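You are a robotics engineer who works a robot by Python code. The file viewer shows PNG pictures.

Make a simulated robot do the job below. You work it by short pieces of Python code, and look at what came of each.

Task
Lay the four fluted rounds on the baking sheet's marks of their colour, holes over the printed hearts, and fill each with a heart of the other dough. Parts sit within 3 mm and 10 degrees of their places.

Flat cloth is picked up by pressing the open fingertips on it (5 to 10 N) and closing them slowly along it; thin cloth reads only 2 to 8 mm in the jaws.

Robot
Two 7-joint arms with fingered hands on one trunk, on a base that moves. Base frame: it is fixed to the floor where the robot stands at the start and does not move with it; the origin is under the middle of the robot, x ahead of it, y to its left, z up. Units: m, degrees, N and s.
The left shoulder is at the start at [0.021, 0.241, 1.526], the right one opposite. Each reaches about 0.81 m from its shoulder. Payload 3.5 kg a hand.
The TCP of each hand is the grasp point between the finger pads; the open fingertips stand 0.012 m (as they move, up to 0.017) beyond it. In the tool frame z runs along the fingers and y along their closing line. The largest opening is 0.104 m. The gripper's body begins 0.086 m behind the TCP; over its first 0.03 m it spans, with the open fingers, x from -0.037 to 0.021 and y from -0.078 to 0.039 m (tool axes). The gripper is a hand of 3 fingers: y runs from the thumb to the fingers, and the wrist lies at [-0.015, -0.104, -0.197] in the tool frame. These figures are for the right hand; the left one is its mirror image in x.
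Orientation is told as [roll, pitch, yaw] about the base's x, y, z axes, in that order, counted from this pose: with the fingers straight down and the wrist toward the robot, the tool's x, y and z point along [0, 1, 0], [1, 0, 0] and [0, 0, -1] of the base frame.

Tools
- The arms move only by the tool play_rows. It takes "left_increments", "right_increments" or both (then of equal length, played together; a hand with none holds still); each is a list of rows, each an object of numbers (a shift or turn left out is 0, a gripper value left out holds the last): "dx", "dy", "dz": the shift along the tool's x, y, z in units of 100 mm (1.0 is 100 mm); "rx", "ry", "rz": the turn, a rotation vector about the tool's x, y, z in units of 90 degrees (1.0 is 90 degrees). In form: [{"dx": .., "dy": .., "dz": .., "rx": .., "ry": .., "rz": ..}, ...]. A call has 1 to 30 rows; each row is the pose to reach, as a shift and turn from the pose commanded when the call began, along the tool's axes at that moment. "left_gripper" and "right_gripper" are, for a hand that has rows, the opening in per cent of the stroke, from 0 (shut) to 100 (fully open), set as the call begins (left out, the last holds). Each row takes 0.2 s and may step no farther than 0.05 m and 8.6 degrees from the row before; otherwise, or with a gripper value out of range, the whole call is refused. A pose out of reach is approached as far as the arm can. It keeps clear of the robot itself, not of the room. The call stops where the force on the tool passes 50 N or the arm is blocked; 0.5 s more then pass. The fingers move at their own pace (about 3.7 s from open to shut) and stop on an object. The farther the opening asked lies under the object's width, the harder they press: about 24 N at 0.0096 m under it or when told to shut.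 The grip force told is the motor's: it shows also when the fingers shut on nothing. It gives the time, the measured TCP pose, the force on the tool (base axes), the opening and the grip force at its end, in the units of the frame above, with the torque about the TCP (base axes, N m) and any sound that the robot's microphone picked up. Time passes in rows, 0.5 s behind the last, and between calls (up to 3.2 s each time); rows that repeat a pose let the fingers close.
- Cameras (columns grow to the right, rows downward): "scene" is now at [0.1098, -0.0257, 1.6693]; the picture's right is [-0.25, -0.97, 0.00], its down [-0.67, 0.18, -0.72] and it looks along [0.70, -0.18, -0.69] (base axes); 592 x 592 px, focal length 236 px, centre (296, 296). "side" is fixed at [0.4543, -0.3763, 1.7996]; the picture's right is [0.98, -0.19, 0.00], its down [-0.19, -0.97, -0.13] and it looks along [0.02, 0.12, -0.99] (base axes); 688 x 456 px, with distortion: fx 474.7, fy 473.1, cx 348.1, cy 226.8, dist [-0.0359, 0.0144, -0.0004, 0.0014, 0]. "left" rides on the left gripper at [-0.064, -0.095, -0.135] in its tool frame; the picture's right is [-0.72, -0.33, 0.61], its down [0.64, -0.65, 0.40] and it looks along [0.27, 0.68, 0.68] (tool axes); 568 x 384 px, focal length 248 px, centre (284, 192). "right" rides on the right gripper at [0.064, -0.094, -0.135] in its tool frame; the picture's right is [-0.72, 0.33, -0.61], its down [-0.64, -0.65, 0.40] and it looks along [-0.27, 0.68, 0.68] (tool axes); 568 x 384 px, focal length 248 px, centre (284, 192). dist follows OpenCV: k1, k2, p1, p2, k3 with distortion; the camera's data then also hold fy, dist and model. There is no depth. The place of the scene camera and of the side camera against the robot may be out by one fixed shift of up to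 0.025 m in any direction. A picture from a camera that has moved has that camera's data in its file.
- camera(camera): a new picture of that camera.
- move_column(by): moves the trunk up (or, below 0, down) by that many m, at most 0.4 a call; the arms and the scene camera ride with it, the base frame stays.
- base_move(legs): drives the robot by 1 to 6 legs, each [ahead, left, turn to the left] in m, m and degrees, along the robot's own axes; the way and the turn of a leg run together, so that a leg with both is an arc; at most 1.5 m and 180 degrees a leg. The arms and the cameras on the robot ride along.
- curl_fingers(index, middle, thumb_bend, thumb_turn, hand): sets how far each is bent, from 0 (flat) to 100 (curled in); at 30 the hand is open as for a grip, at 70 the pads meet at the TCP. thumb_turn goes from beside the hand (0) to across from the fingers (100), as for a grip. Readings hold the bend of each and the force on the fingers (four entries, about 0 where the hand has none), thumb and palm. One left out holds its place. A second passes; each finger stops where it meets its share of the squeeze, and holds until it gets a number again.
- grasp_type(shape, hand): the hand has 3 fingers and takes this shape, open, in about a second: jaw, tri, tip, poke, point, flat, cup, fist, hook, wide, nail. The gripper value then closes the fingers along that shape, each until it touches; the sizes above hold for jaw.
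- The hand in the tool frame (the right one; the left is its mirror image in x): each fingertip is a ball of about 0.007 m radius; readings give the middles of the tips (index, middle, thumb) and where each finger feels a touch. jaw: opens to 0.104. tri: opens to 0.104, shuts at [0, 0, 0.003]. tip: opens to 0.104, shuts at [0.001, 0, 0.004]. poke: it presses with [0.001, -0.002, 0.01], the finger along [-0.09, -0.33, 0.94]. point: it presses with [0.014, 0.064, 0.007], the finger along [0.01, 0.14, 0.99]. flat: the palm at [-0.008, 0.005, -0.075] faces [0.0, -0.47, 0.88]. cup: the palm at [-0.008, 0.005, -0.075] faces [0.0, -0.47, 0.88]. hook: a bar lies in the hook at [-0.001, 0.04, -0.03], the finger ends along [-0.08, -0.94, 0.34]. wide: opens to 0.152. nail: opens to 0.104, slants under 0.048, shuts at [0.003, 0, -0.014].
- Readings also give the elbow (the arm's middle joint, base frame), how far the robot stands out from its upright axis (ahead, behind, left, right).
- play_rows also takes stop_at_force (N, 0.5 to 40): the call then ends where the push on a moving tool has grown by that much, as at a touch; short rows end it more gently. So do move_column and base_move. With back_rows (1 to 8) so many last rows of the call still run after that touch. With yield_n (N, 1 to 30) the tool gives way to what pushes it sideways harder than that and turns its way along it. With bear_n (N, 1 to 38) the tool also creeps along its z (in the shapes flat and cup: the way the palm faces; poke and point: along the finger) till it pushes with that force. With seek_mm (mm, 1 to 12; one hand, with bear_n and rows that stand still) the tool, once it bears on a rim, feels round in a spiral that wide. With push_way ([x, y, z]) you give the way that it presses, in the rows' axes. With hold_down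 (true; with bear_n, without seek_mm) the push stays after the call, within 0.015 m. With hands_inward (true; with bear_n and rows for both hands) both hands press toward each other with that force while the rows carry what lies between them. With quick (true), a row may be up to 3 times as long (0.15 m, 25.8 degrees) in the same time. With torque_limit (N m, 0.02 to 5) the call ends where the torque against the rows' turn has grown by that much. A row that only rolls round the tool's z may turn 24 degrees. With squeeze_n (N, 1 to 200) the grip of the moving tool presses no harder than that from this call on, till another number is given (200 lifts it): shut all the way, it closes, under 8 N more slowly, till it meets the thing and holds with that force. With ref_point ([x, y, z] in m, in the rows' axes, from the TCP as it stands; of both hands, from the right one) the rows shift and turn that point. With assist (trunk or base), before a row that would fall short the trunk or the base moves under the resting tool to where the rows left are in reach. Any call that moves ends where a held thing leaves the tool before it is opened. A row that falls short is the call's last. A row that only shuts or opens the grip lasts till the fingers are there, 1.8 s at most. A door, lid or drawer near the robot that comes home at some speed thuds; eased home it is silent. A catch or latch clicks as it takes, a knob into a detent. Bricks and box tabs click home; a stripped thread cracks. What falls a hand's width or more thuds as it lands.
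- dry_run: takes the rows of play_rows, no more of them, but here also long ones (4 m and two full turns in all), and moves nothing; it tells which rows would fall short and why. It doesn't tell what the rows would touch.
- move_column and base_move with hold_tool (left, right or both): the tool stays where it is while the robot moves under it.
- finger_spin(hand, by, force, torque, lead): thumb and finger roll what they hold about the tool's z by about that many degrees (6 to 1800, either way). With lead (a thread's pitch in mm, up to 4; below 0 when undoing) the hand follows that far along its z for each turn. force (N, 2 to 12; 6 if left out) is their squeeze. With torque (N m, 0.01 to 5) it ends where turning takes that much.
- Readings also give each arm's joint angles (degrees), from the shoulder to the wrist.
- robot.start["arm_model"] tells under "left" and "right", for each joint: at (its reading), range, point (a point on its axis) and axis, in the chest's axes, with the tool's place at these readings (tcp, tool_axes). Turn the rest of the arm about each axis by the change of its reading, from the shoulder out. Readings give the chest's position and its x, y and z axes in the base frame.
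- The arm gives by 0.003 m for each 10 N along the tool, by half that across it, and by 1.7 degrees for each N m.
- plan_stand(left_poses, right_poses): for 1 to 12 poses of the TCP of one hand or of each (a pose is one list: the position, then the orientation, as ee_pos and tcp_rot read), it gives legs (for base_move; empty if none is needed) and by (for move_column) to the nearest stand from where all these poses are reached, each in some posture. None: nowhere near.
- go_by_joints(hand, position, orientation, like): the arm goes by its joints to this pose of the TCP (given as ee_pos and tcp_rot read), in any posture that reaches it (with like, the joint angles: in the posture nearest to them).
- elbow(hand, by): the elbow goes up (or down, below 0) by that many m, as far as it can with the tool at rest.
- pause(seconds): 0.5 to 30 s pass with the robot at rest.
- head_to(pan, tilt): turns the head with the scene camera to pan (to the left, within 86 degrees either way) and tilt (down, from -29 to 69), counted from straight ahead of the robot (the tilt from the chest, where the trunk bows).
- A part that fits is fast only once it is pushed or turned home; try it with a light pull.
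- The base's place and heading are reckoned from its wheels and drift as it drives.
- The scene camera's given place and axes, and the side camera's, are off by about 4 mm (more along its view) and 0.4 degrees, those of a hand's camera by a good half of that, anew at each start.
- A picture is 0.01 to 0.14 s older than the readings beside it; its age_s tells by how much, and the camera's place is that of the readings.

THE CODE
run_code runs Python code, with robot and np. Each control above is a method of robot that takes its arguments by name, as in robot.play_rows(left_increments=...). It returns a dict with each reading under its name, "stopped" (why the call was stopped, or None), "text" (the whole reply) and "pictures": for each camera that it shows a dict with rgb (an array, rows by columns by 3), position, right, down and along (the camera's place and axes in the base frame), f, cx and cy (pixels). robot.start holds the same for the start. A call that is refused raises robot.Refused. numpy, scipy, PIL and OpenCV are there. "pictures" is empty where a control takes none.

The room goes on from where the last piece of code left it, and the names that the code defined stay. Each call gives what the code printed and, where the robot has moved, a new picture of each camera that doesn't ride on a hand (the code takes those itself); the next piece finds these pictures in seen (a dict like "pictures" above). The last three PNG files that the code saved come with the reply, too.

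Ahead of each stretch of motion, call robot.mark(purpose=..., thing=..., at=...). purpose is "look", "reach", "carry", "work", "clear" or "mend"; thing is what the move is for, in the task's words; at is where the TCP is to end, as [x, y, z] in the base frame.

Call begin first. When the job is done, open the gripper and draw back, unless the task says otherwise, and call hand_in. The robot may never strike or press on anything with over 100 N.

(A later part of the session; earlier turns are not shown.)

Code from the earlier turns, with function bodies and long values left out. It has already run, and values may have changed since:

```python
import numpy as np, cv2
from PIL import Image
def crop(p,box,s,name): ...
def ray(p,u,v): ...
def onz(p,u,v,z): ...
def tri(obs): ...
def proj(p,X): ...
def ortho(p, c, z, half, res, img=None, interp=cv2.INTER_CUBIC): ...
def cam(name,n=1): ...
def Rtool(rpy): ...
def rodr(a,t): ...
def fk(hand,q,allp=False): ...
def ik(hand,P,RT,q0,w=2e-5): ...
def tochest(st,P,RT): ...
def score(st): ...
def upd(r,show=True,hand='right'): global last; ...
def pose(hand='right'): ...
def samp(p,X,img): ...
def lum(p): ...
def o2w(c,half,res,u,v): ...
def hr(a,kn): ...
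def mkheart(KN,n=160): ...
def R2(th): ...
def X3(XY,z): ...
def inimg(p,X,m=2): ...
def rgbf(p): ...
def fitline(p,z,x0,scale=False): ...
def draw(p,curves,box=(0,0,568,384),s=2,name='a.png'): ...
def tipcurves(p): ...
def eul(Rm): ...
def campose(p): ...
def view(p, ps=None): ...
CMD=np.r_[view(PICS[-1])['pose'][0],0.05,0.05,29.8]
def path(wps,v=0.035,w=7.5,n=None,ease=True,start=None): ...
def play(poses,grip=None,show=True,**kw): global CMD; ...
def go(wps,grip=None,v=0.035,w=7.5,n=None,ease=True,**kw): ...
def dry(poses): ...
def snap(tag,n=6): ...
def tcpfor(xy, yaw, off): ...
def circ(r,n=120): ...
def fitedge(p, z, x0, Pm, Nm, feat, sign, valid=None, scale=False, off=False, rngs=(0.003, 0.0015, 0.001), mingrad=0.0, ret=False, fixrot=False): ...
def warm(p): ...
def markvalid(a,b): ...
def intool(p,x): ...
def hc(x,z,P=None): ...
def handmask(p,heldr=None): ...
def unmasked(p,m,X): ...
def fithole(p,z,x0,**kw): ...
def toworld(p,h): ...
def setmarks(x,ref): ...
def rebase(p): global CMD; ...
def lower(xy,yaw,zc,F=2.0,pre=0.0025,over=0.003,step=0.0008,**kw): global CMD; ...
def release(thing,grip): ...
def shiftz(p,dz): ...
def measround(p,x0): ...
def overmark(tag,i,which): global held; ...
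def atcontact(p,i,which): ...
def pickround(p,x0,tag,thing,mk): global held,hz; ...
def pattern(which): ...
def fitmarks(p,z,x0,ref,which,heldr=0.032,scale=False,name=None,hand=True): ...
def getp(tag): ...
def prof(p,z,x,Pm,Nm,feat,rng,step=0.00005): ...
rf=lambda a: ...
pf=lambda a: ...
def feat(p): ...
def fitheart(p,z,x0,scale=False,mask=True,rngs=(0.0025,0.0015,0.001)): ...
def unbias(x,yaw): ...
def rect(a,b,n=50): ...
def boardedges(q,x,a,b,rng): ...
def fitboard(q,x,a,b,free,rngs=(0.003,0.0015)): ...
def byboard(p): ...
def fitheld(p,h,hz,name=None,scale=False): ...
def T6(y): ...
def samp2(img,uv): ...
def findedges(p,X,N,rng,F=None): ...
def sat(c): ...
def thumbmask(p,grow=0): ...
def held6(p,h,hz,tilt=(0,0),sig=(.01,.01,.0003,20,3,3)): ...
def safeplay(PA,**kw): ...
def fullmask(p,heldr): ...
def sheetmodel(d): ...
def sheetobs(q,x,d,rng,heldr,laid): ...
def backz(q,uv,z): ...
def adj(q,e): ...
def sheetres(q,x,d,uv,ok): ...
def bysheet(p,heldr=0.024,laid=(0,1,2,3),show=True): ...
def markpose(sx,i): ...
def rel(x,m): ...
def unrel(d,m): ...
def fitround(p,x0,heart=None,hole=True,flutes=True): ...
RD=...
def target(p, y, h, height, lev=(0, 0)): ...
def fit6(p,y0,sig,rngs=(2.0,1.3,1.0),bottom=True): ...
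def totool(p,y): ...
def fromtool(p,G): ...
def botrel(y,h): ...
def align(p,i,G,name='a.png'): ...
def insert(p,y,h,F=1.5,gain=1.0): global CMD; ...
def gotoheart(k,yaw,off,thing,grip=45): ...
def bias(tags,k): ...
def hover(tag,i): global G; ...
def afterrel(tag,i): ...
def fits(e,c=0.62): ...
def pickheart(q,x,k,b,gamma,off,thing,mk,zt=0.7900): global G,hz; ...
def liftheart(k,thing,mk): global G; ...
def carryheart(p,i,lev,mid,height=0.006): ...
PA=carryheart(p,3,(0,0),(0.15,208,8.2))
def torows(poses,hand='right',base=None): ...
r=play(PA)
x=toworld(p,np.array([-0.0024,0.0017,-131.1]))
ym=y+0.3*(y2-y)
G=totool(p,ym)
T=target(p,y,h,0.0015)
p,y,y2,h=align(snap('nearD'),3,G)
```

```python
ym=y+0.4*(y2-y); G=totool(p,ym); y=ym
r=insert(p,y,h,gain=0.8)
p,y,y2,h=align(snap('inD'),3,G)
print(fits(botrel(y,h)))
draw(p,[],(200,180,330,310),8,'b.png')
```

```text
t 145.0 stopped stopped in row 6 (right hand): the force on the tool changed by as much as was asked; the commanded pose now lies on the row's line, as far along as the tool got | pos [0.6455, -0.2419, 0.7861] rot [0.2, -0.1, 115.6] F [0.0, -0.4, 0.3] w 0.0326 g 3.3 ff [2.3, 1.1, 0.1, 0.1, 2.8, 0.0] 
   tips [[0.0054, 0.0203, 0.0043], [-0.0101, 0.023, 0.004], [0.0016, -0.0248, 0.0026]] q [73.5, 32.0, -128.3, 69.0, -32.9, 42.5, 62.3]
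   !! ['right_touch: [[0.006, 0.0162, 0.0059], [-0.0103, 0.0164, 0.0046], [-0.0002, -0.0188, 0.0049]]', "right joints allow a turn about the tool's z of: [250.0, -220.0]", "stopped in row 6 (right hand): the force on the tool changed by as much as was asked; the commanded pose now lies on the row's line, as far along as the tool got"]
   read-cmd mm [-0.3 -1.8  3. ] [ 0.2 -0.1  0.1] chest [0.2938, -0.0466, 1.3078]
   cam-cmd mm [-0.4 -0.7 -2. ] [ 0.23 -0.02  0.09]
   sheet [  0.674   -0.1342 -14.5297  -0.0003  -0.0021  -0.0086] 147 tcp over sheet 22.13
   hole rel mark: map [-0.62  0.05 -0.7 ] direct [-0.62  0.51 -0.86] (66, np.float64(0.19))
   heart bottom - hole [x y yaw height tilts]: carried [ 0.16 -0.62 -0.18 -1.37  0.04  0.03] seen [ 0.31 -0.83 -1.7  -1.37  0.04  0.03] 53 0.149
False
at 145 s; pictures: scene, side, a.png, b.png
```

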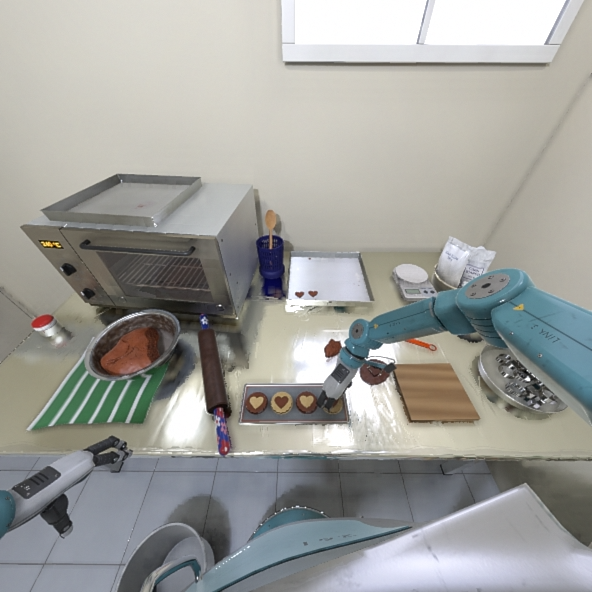

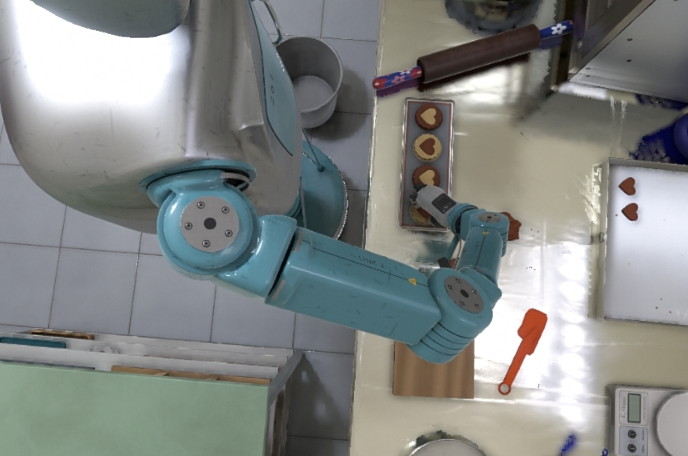

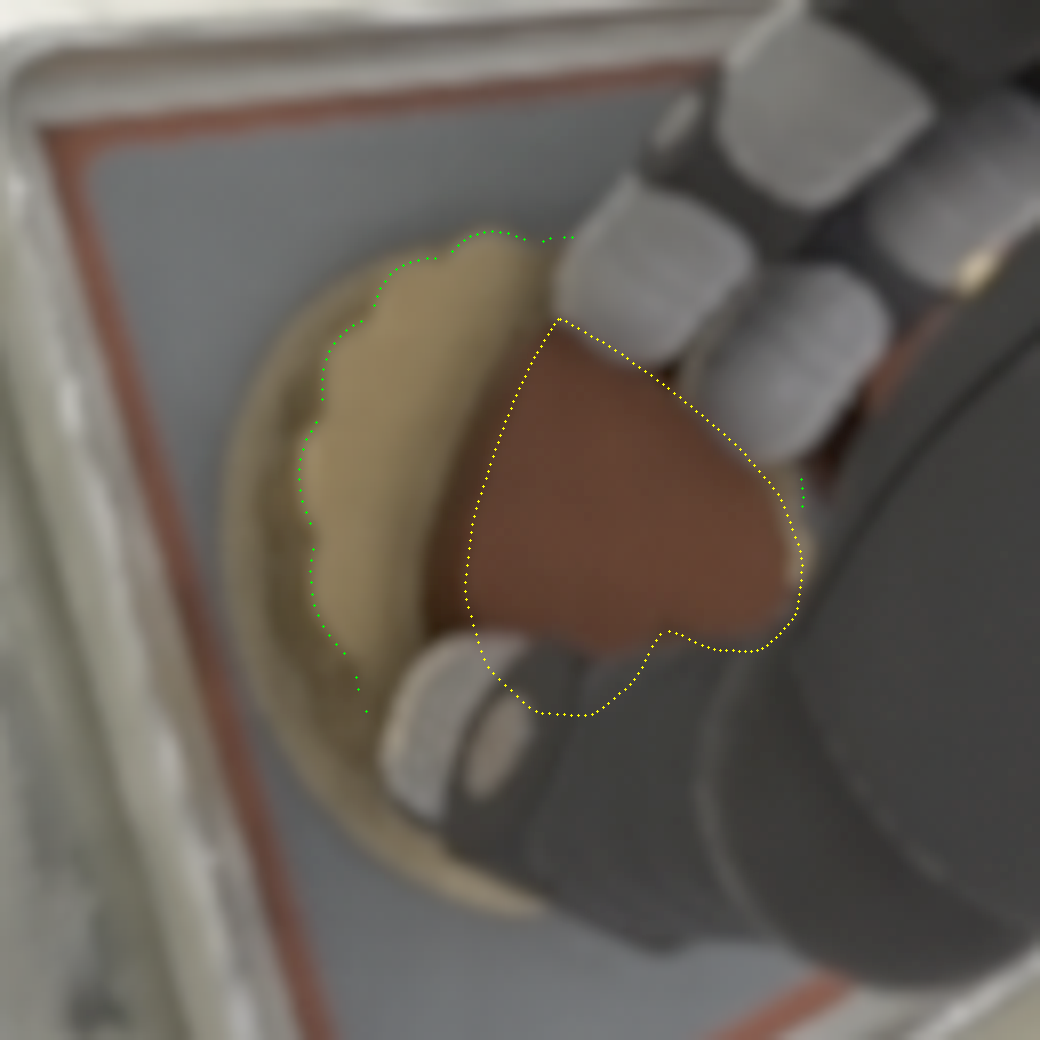

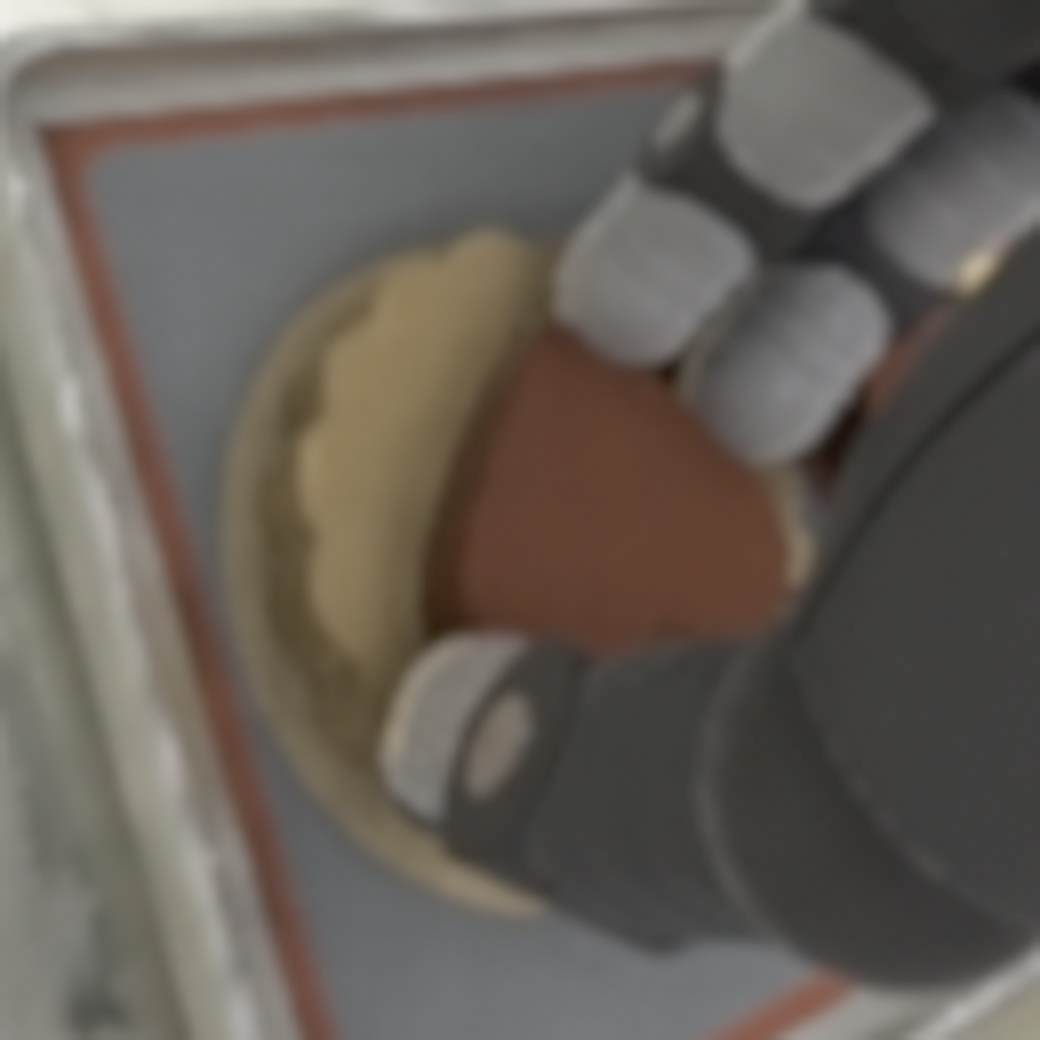

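```python
release('brown heart',39); p=afterrel('relD',3)
```

```text
t 146.3 stopped None | pos [0.6456, -0.242, 0.7861] rot [0.2, -0.1, 115.6] F [-0.2, -0.7, 0.6] w 0.0397 g 0.1 ff [0.3, 0.0, 0.0, 0.0, 0.1, 0.1] 
   tips [[0.0057, 0.0266, 0.0039], [-0.0113, 0.0256, 0.0041], [0.0012, -0.0278, 0.003]] q [73.5, 32.0, -128.3, 69.1, -32.9, 42.5, 62.3]
   !! ['left_mean force: [-0.04, 0.03, -0.18]', 'right_mean force: [-0.11, 0.12, 0.69]', "right joints allow a turn about the tool's z of: [250.0, -220.0]"]
   read-cmd mm [-0.2 -1.9  0. ] [ 0.2 -0.1  0.1] chest [0.2938, -0.0466, 1.3078]
   cam-cmd mm [-0.2 -0.8 -2. ] [ 0.21 -0.01  0.09]
   sheet [  0.674   -0.1341 -14.5385  -0.0002   0.0015  -0.0131] 141 tcp over sheet 22.22
round [-0.59  0.46 -0.95] (70, np.float64(0.1))
at 146 s; pictures: scene, side, a.png, b.png
```

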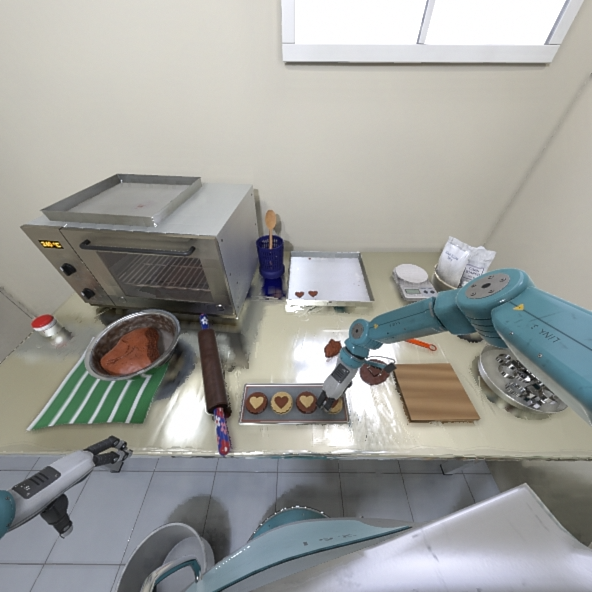

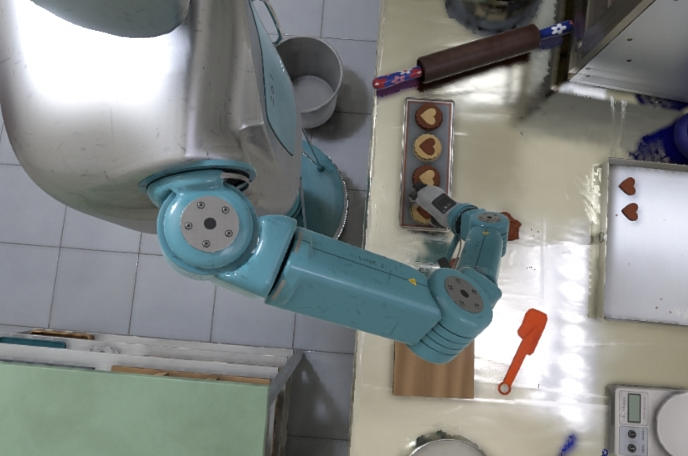

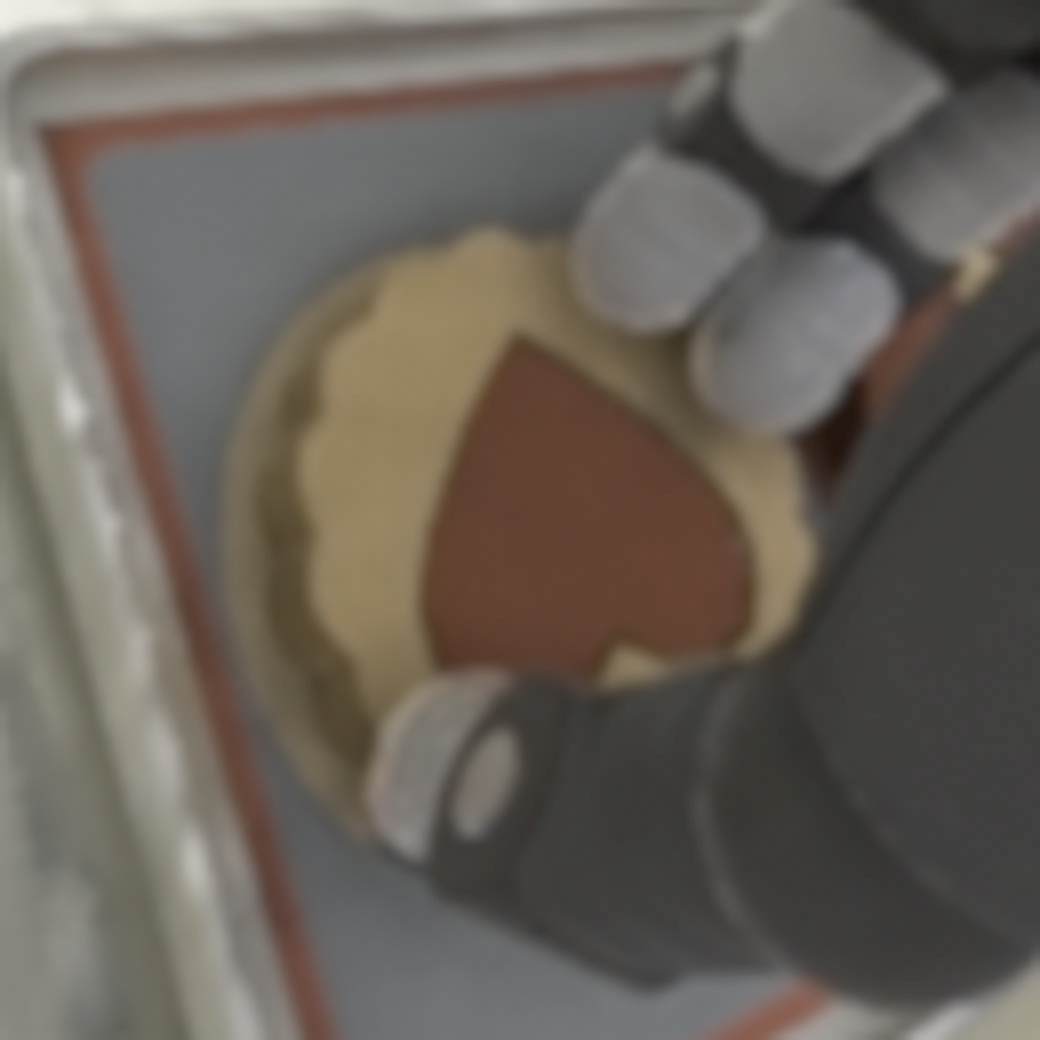

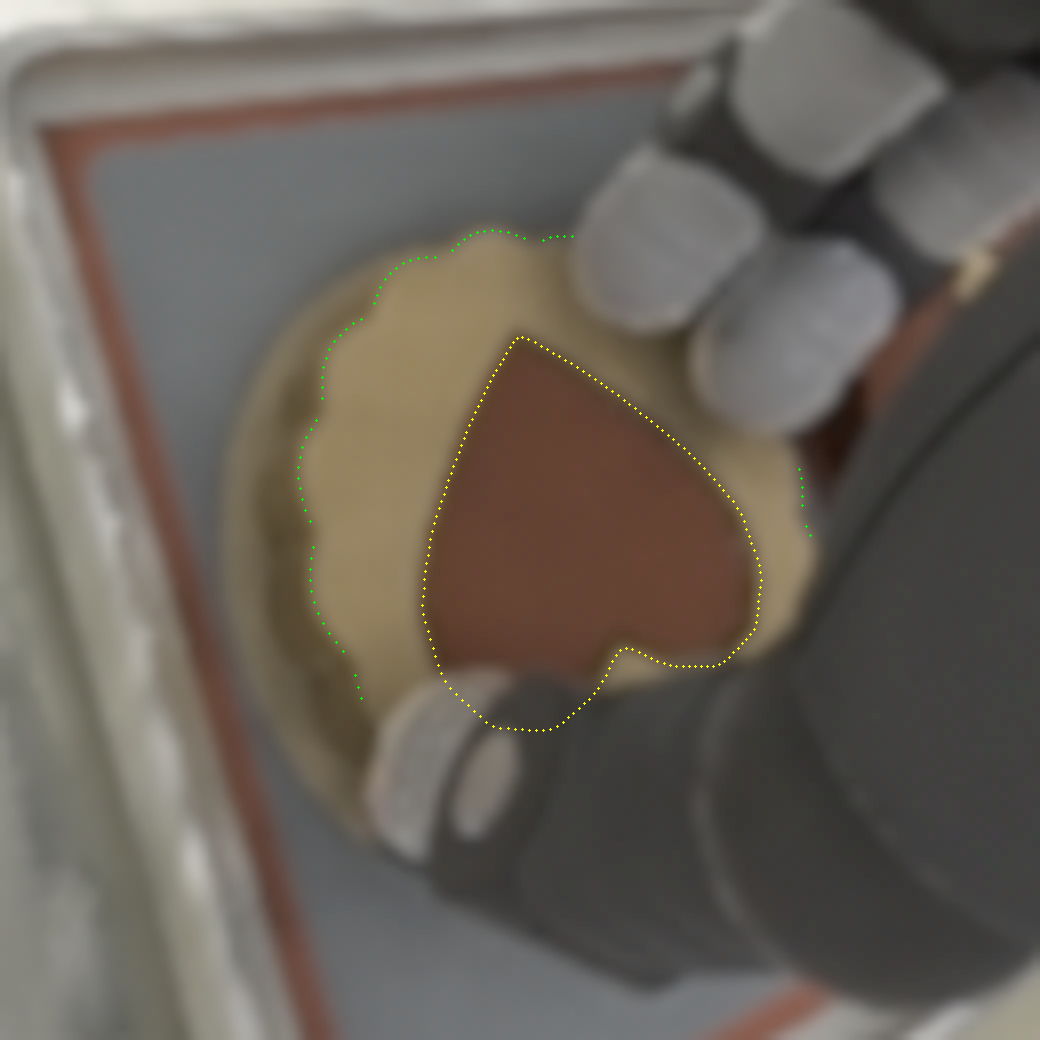

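```python
c=CMD.copy()
up=np.r_[c[:2],c[2]+0.025,c[3:]]
end=np.array([0.62,-0.37,0.92,0,0,85.])
P1=[np.r_[c[:2],c[2]+d,c[3:]] for d in (0.004,0.013,0.025)]
P2=path([np.r_[0.642,-0.26,0.86,0,0,108],end],start=up)
txt=robot.dry_run(right_increments=torows(list(P1)+list(P2),base=(CMD[:3],CMD[3:])))['text'];print(txt,len(P2))
if txt.startswith('every'):
    robot.mark(purpose='clear',thing='brown heart',at=[0.62,-0.37,0.92])
    play(P1); play(P2,grip=100)
    p=snap('final'); Image.fromarray(np.asarray(p['rgb']).astype(np.uint8)).resize((1704,1152),Image.BICUBIC).save('a.png')
    s2=cam('side',4); Image.fromarray(ortho(s2,(0.68,-0.137),0.7635,(0.1,0.18),0.0003)).save('c.png')
```

```text
every row is in reach
right fingertips at the last pose, as now bent (base frame): [[0.616, -0.344, 0.914], [0.633, -0.346, 0.914], [0.617, -0.398, 0.915]] 8
t 147.3 stopped None | pos [0.6463, -0.242, 0.8107] rot [0.1, 0.0, 115.6] F [0.2, -0.1, -0.3] w 0.0405 g 0.0 ff [0.1, 0.0, 0.1, 0.1, 0.0, 0.0] 
   tips [[0.006, 0.0273, 0.0041], [-0.0106, 0.0271, 0.004], [-0.0001, -0.028, 0.0028]] q [76.5, 35.3, -126.7, 74.9, -37.8, 42.7, 67.6]
   !! ["right joints allow a turn about the tool's z of: [230.0, -220.0]"]
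   read-cmd mm [ 0.5 -1.9 -0.4] [0.1 0.  0.1] chest [0.2937, -0.0466, 1.3082]
t 149.3 stopped None | pos [0.6217, -0.3725, 0.9184] rot [-0.1, -0.3, 85.3] F [0.4, -0.2, -0.1] w 0.0974 g 0.1 ff [0.0, 0.0, 0.1, 0.1, 0.0, 0.1] 
   tips [[0.0055, 0.0574, 0.0027], [-0.0107, 0.0595, 0.0033], [-0.0013, -0.0585, 0.0009]] q [89.9, 73.0, -124.1, 100.7, -50.7, 40.6, 91.5]
   !! ["right joints allow a turn about the tool's z of: [30.0, -240.0]"]
   read-cmd mm [ 1.7 -2.5 -1.6] [-0.1 -0.3  0.3] chest [0.2927, -0.0474, 1.3084]
   cam-cmd mm [ 1.8 -1.1 -1.8] [-0.05 -0.28  0.18]
at 150 s; pictures: scene, side, a.png, c.png
```

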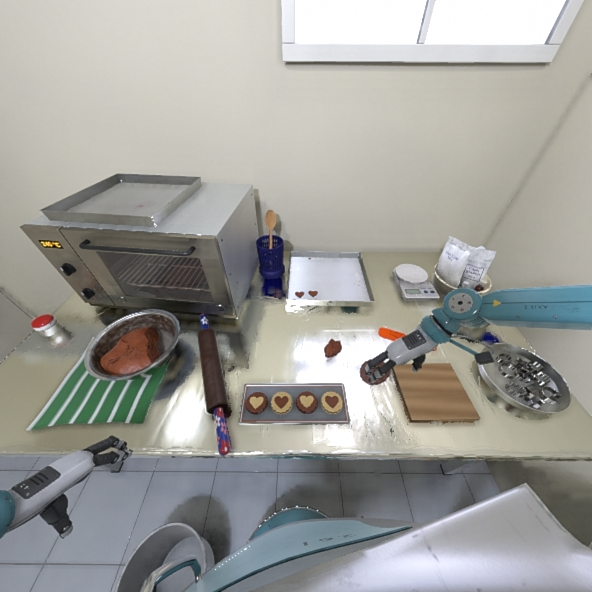

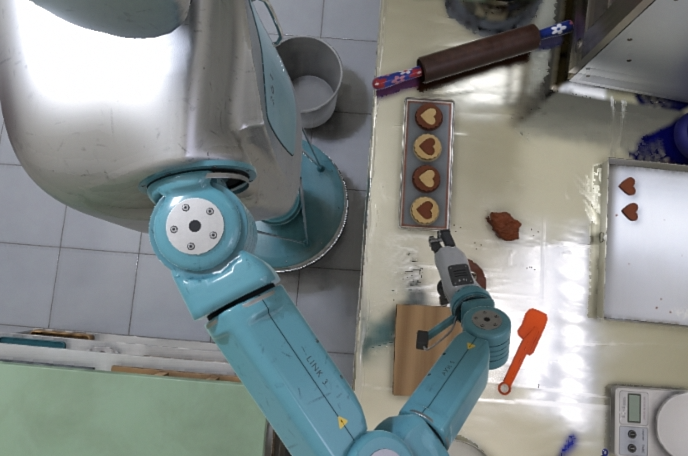

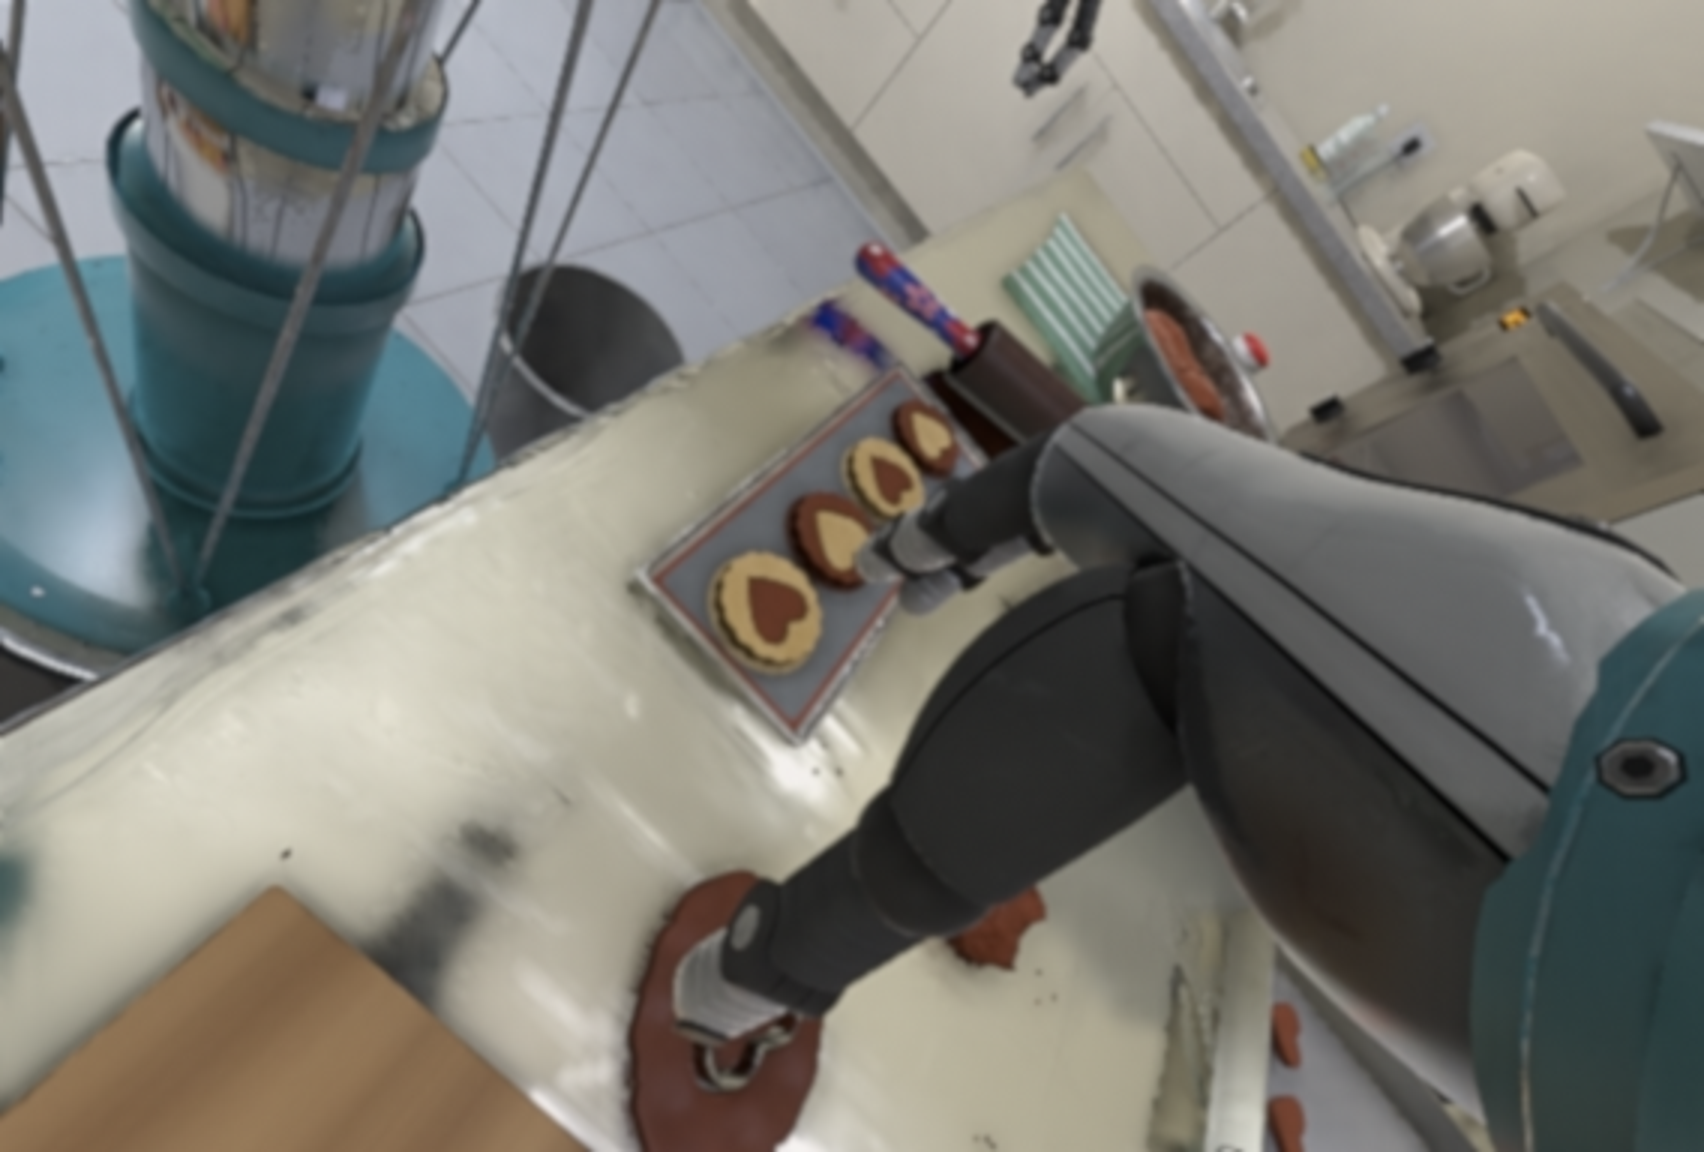

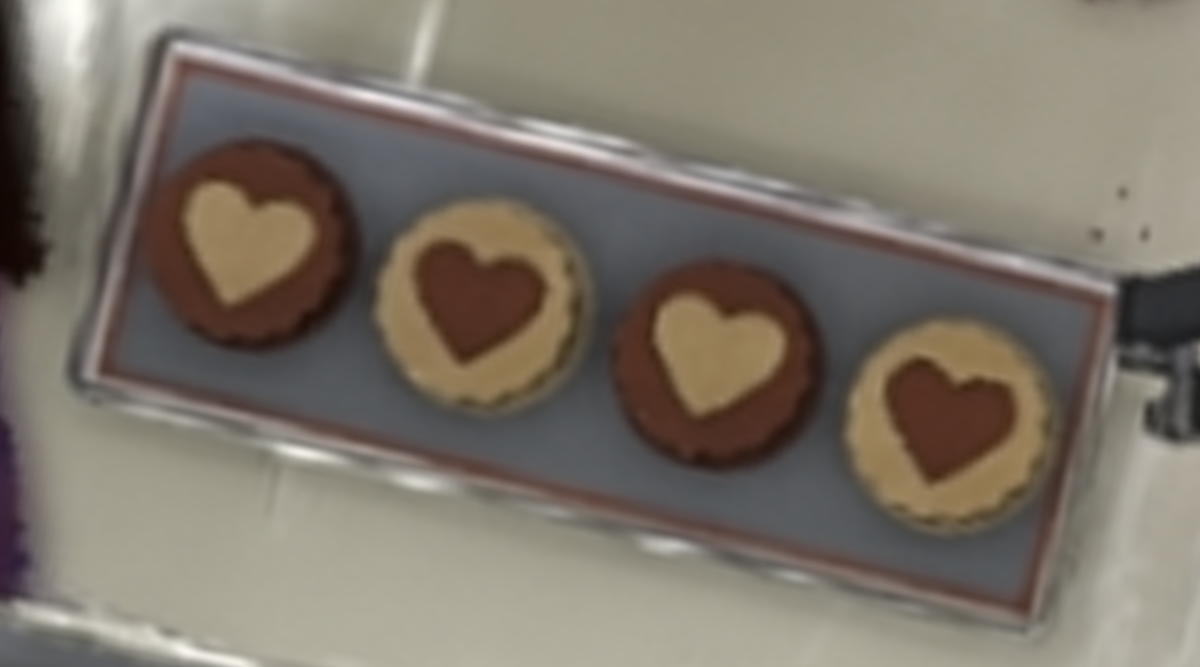

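```python
s0=robot.start['pictures']['side']
try:
    A=ortho(s0,(0.68,-0.137),0.7635,(0.1,0.18),0.0003)
except Exception as e:
    print(e); s00=dict(s2); s00['rgb']=s0['rgb']; A=ortho(s00,(0.68,-0.137),0.7635,(0.1,0.18),0.0003)
B=ortho(s2,(0.68,-0.137),0.7635+0.0088,(0.1,0.18),0.0003)
Image.fromarray(np.vstack([A,B])).save('a.png')
import cv2
from scipy import ndimage as ndi
marks=[(0.7063,-0.0336),(0.6883,-0.1033),(0.6704,-0.1730),(0.6524,-0.2426)]
def blob(I,m):
    r=int((0.78-m[0])/0.0003);c=int((0.043-m[1])/0.0003)
    L=cv2.cvtColor(I,cv2.COLOR_RGB2LAB).astype(float)[r-95:r+96,c-95:c+96]
    yy,xx=np.mgrid[-95:96,-95:96];rr=np.hypot(yy,xx)
    ci=np.median(L[rr<15],0);co=np.median(L[(rr>80)&(rr<86)],0)
    t=((L-co)@(ci-co))/((ci-co)@(ci-co));lab,_=ndi.label((t>0.5)&(rr<84));M=ndi.binary_fill_holes(lab==lab[95,95])
    return M,np.array([-yy[M].mean()*0.3,-xx[M].mean()*0.3]),M.sum()*0.09
def symang(M):
    cy,cx=ndi.center_of_mass(M);best=[]
    for a in np.arange(-30,30,0.5):
        Rm=cv2.getRotationMatrix2D((cx,cy),a,1);Rm[:,2]+=[95-cx,95-cy]
        W=cv2.warpAffine(M.astype(np.float32),Rm,(191,191));best.append((np.abs(W-W[:,::-1]).sum(),a))
    return -min(best)[1]
for m in marks:
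    Ma,ca,aa=blob(A,m);Mb,cb,ab=blob(B,m)
    print('printed',ca.round(1),round(aa),symang(Ma),'| laid',cb.round(1),round(ab),symang(Mb),'| diff mm',(cb-ca).round(1))
p,sx=bysheet(getp('final'))
for i in range(4):
    m=markpose(sx,i);a=fitround(p,unrel(RD[i],m));print(i,rel(a[0],m).round(2),a[1:3])
draw(p,[],(205,115,335,250),8,'b.png')
Image.fromarray(np.vstack([np.asarray(s0['rgb'])[:,340:],np.asarray(s2['rgb']).astype(np.uint8)[:,340:]]).astype(np.uint8)).resize((696,1824),Image.BICUBIC).save('c.png')
```

```text
printed [ 1.3 -0.3] 897 -15.0 | laid [-0.3  0.2] 907 -16.5 | diff mm [-1.6  0.4]
printed [ 1.3 -0.5] 920 -14.5 | laid [0.3 0.9] 975 -14.0 | diff mm [-1.   1.4]
printed [ 1.4 -0.2] 911 -15.0 | laid [ 2.3 -0.3] 917 -16.5 | diff mm [ 0.9 -0.1]
printed [ 1.3 -0.2] 922 -15.0 | laid [0.7 0.4] 982 -15.5 | diff mm [-0.6  0.5]
   sheet [  0.674   -0.1328 -14.8795   0.0006   0.0071  -0.004 ] 237 tcp over sheet 156.22
0 [-2.89  0.29 -2.2 ] (201, np.float64(0.16))
1 [-1.19  1.72  2.8 ] (200, np.float64(0.3))
2 [ 0.72  0.23 -0.21] (229, np.float64(0.14))
3 [-0.25  0.57 -0.75] (336, np.float64(0.28))
at 150 s; pictures: a.png, b.png, c.png
```

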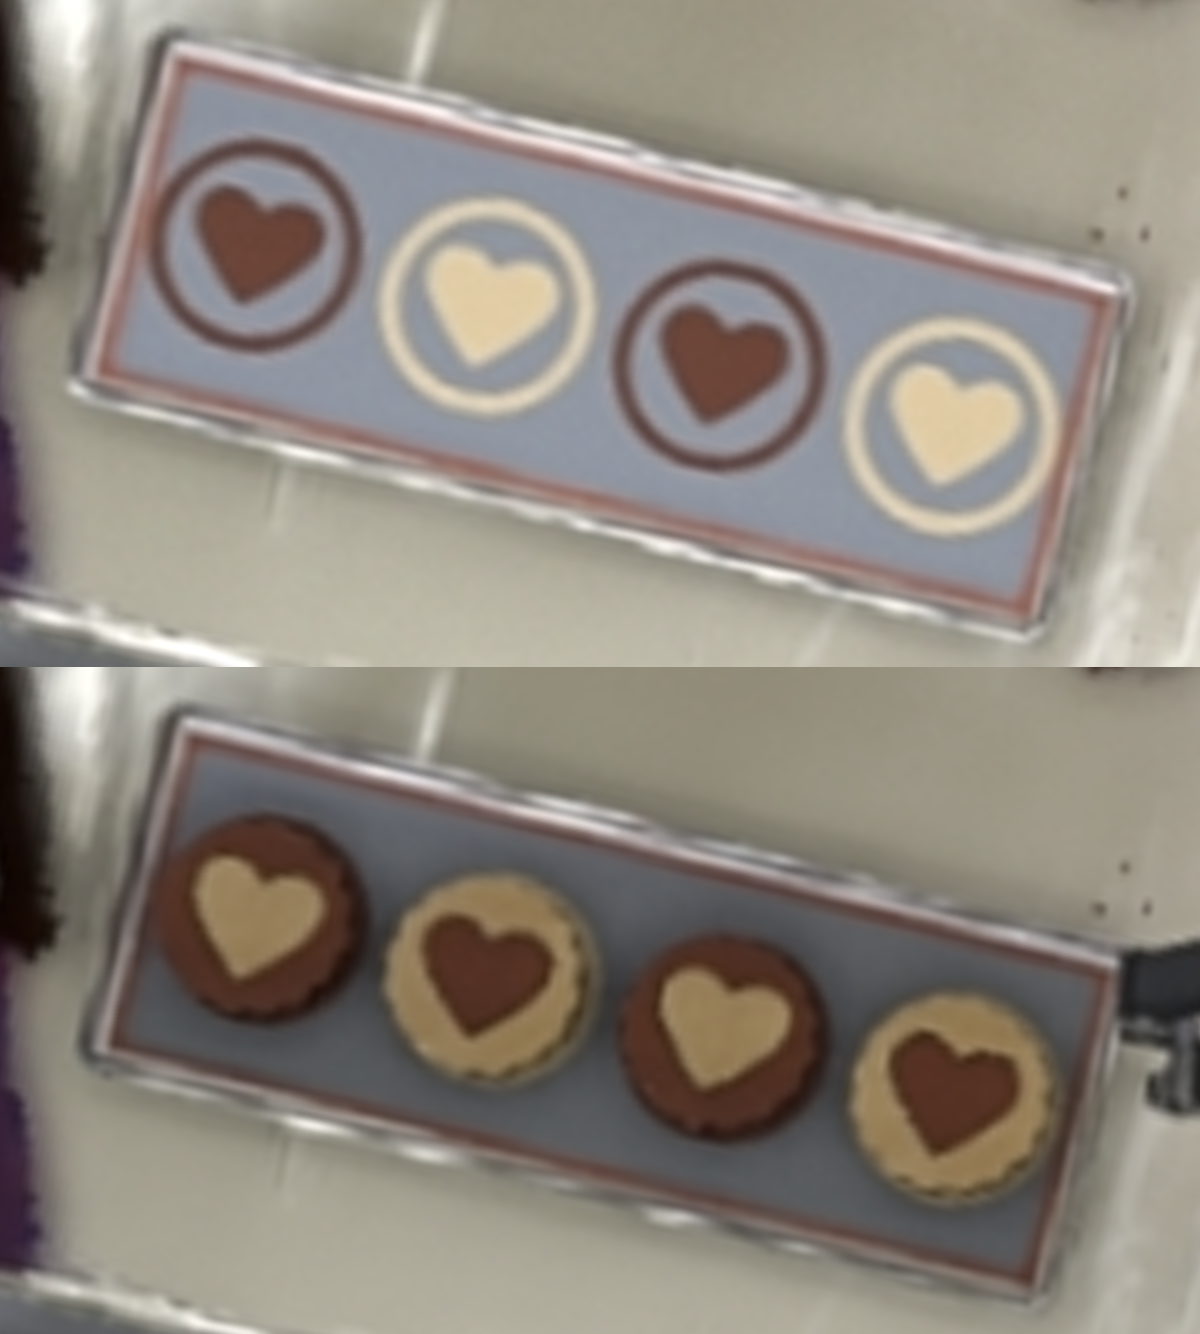

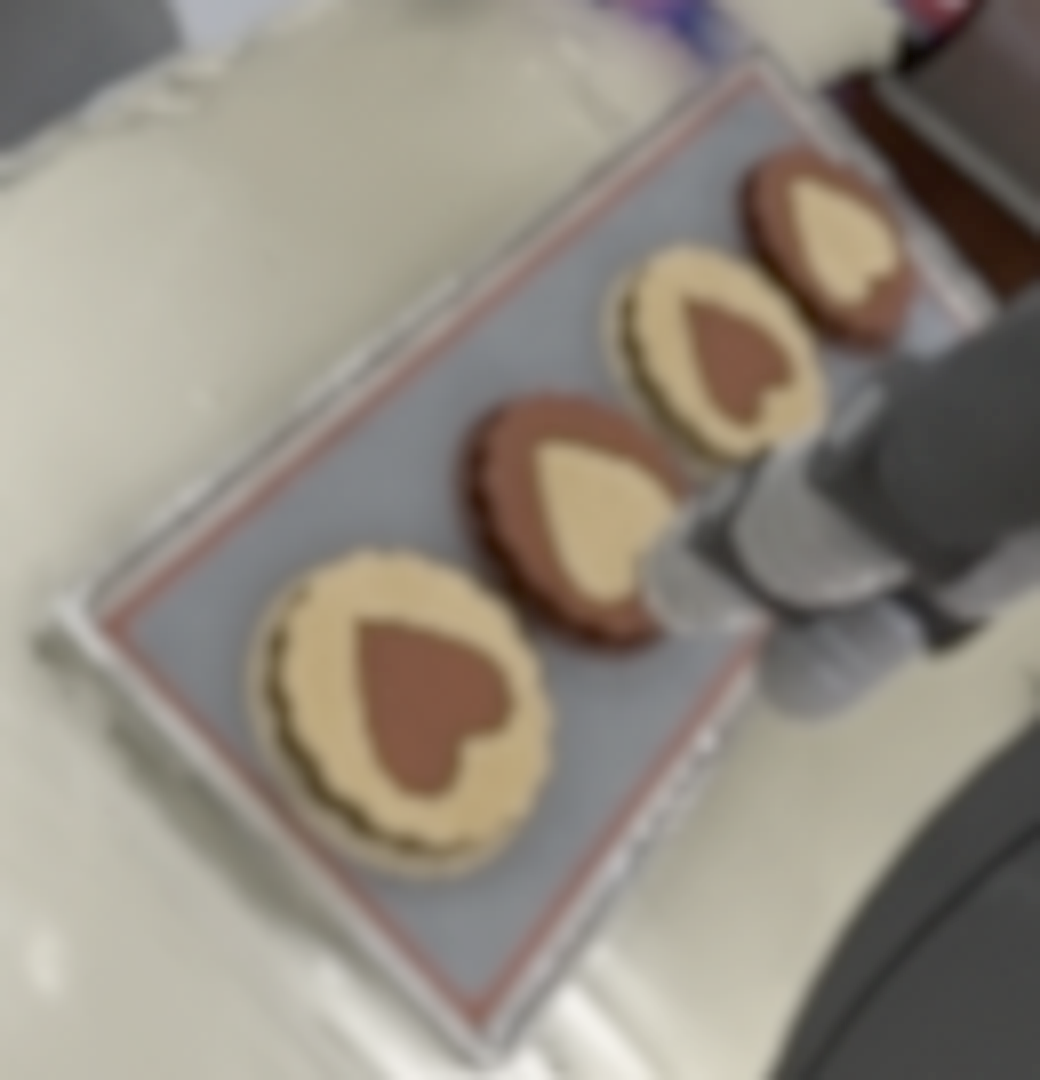

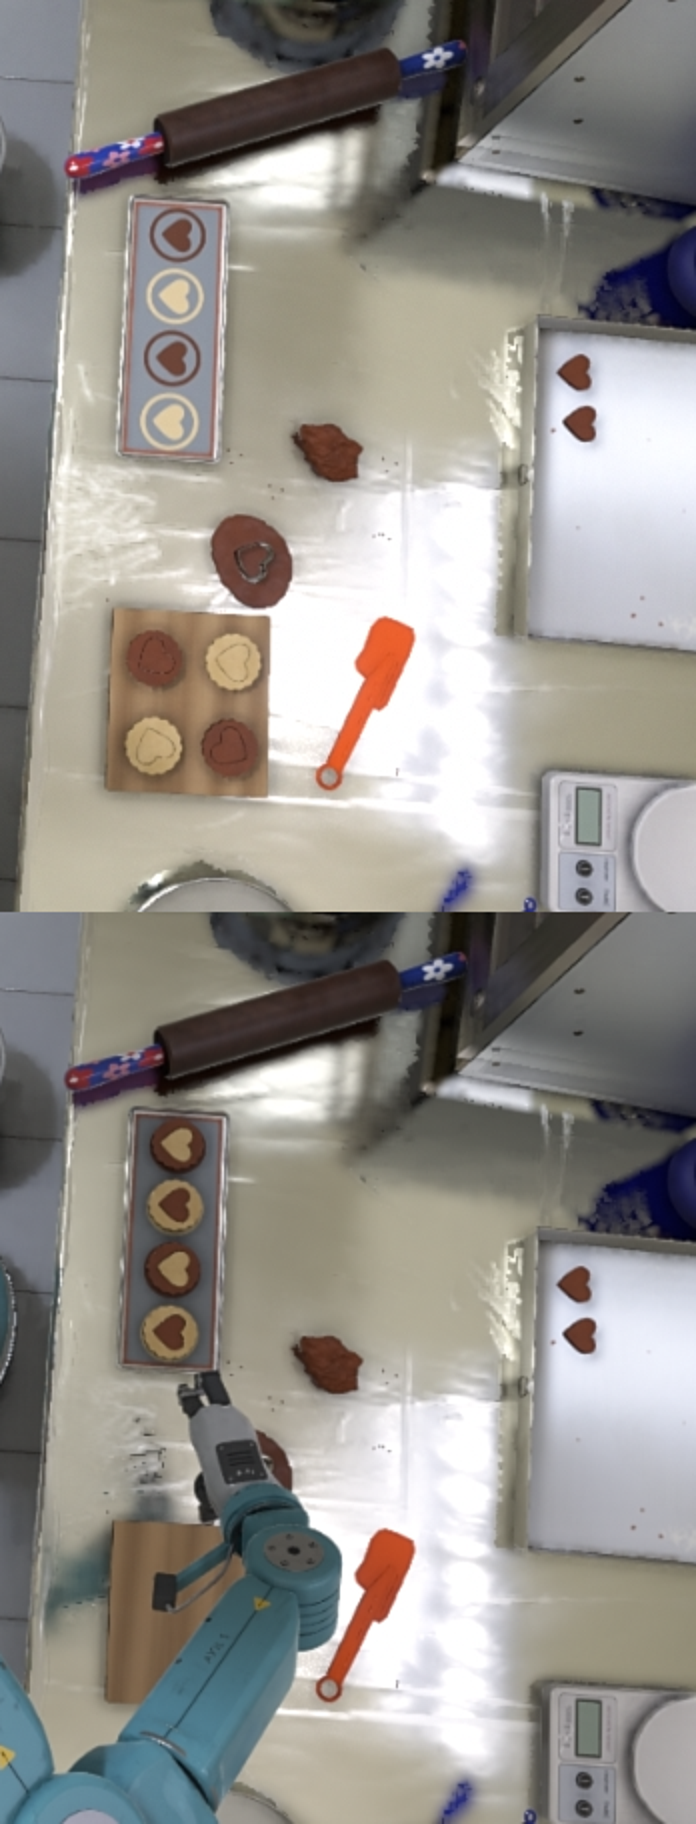

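```python
from scipy import ndimage as ndi
th=np.radians(-14.5);ex=np.array([np.cos(th),np.sin(th)]);ey=np.array([-np.sin(th),np.cos(th)])
C0=(0.68,-0.137)
def samp(I,P):
    r=(0.78-P[...,0])/0.0003;c=(0.043-P[...,1])/0.0003
    return np.stack([ndi.map_coordinates(I[...,k].astype(float),[r,c],order=1) for k in range(3)],-1)
def border(I,m,d,o,u0,half=0.018):
    u=np.arange(u0-0.008,u0+0.008,0.0001);v=np.arange(-half,half,0.0005)
    Q=samp(I,np.array(m)+u[:,None,None]*d+v[None,:,None]*o).mean(1);s=Q[:,0]-(Q[:,1]+Q[:,2])/2
    w=np.clip(s-0.6*s.max(),0,None);return 1000*(w@u)/w.sum()
s2=cam('side',8)
A=ortho(s0,C0,0.7635,(0.1,0.18),0.0003);B0=ortho(s2,C0,0.7635,(0.1,0.18),0.0003)
for I,nm in ((A,'start'),(B0,'now')):
    print(nm,[(round(border(I,m,ex,ey,0.046),2),round(border(I,m,ex,ey,-0.051),2)) for m in marks],round(border(I,marks[0],ey,ex,0.036),2),round(border(I,marks[3],ey,ex,-0.036),2))
for t in (0.008,0.0088):
    B=ortho(s2,C0,0.7635+t,(0.1,0.18),0.0003)
    print(t,[((blob(B,m)[1]-blob(A,m)[1])@np.c_[ex,ey]).round(1) for m in marks])
sc=cam('scene',8)
S0=ortho(sc,C0,0.7635,(0.1,0.18),0.0003);S1=ortho(sc,C0,0.7635+0.0085,(0.1,0.18),0.0003)
Image.fromarray(np.vstack([S0,S1])).save('a.png')
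lf=cam('left',4);Image.fromarray(np.asarray(lf['rgb']).astype(np.uint8)).resize((1136,768),Image.BICUBIC).save('b.png')
```

```text
start [(np.float64(48.23), np.float64(-48.73)), (np.float64(48.55), np.float64(-48.85)), (np.float64(48.43), np.float64(-49.25)), (np.float64(48.11), np.float64(-48.88))] 33.76 -34.6
now [(np.float64(48.08), np.float64(-48.76)), (np.float64(48.39), np.float64(-48.76)), (np.float64(48.1), np.float64(-49.1)), (np.float64(47.85), np.float64(-49.0))] 30.4 -33.28
0.008 [array([-1.5,  0.3]), array([-1.2,  1.3]), array([1. , 0.3]), array([-0.5,  0.5])]
0.0088 [array([-1.6,  0. ]), array([-1.3,  1.1]), array([0.9, 0.1]), array([-0.7,  0.4])]
at 155 s; pictures: a.png, b.png
```

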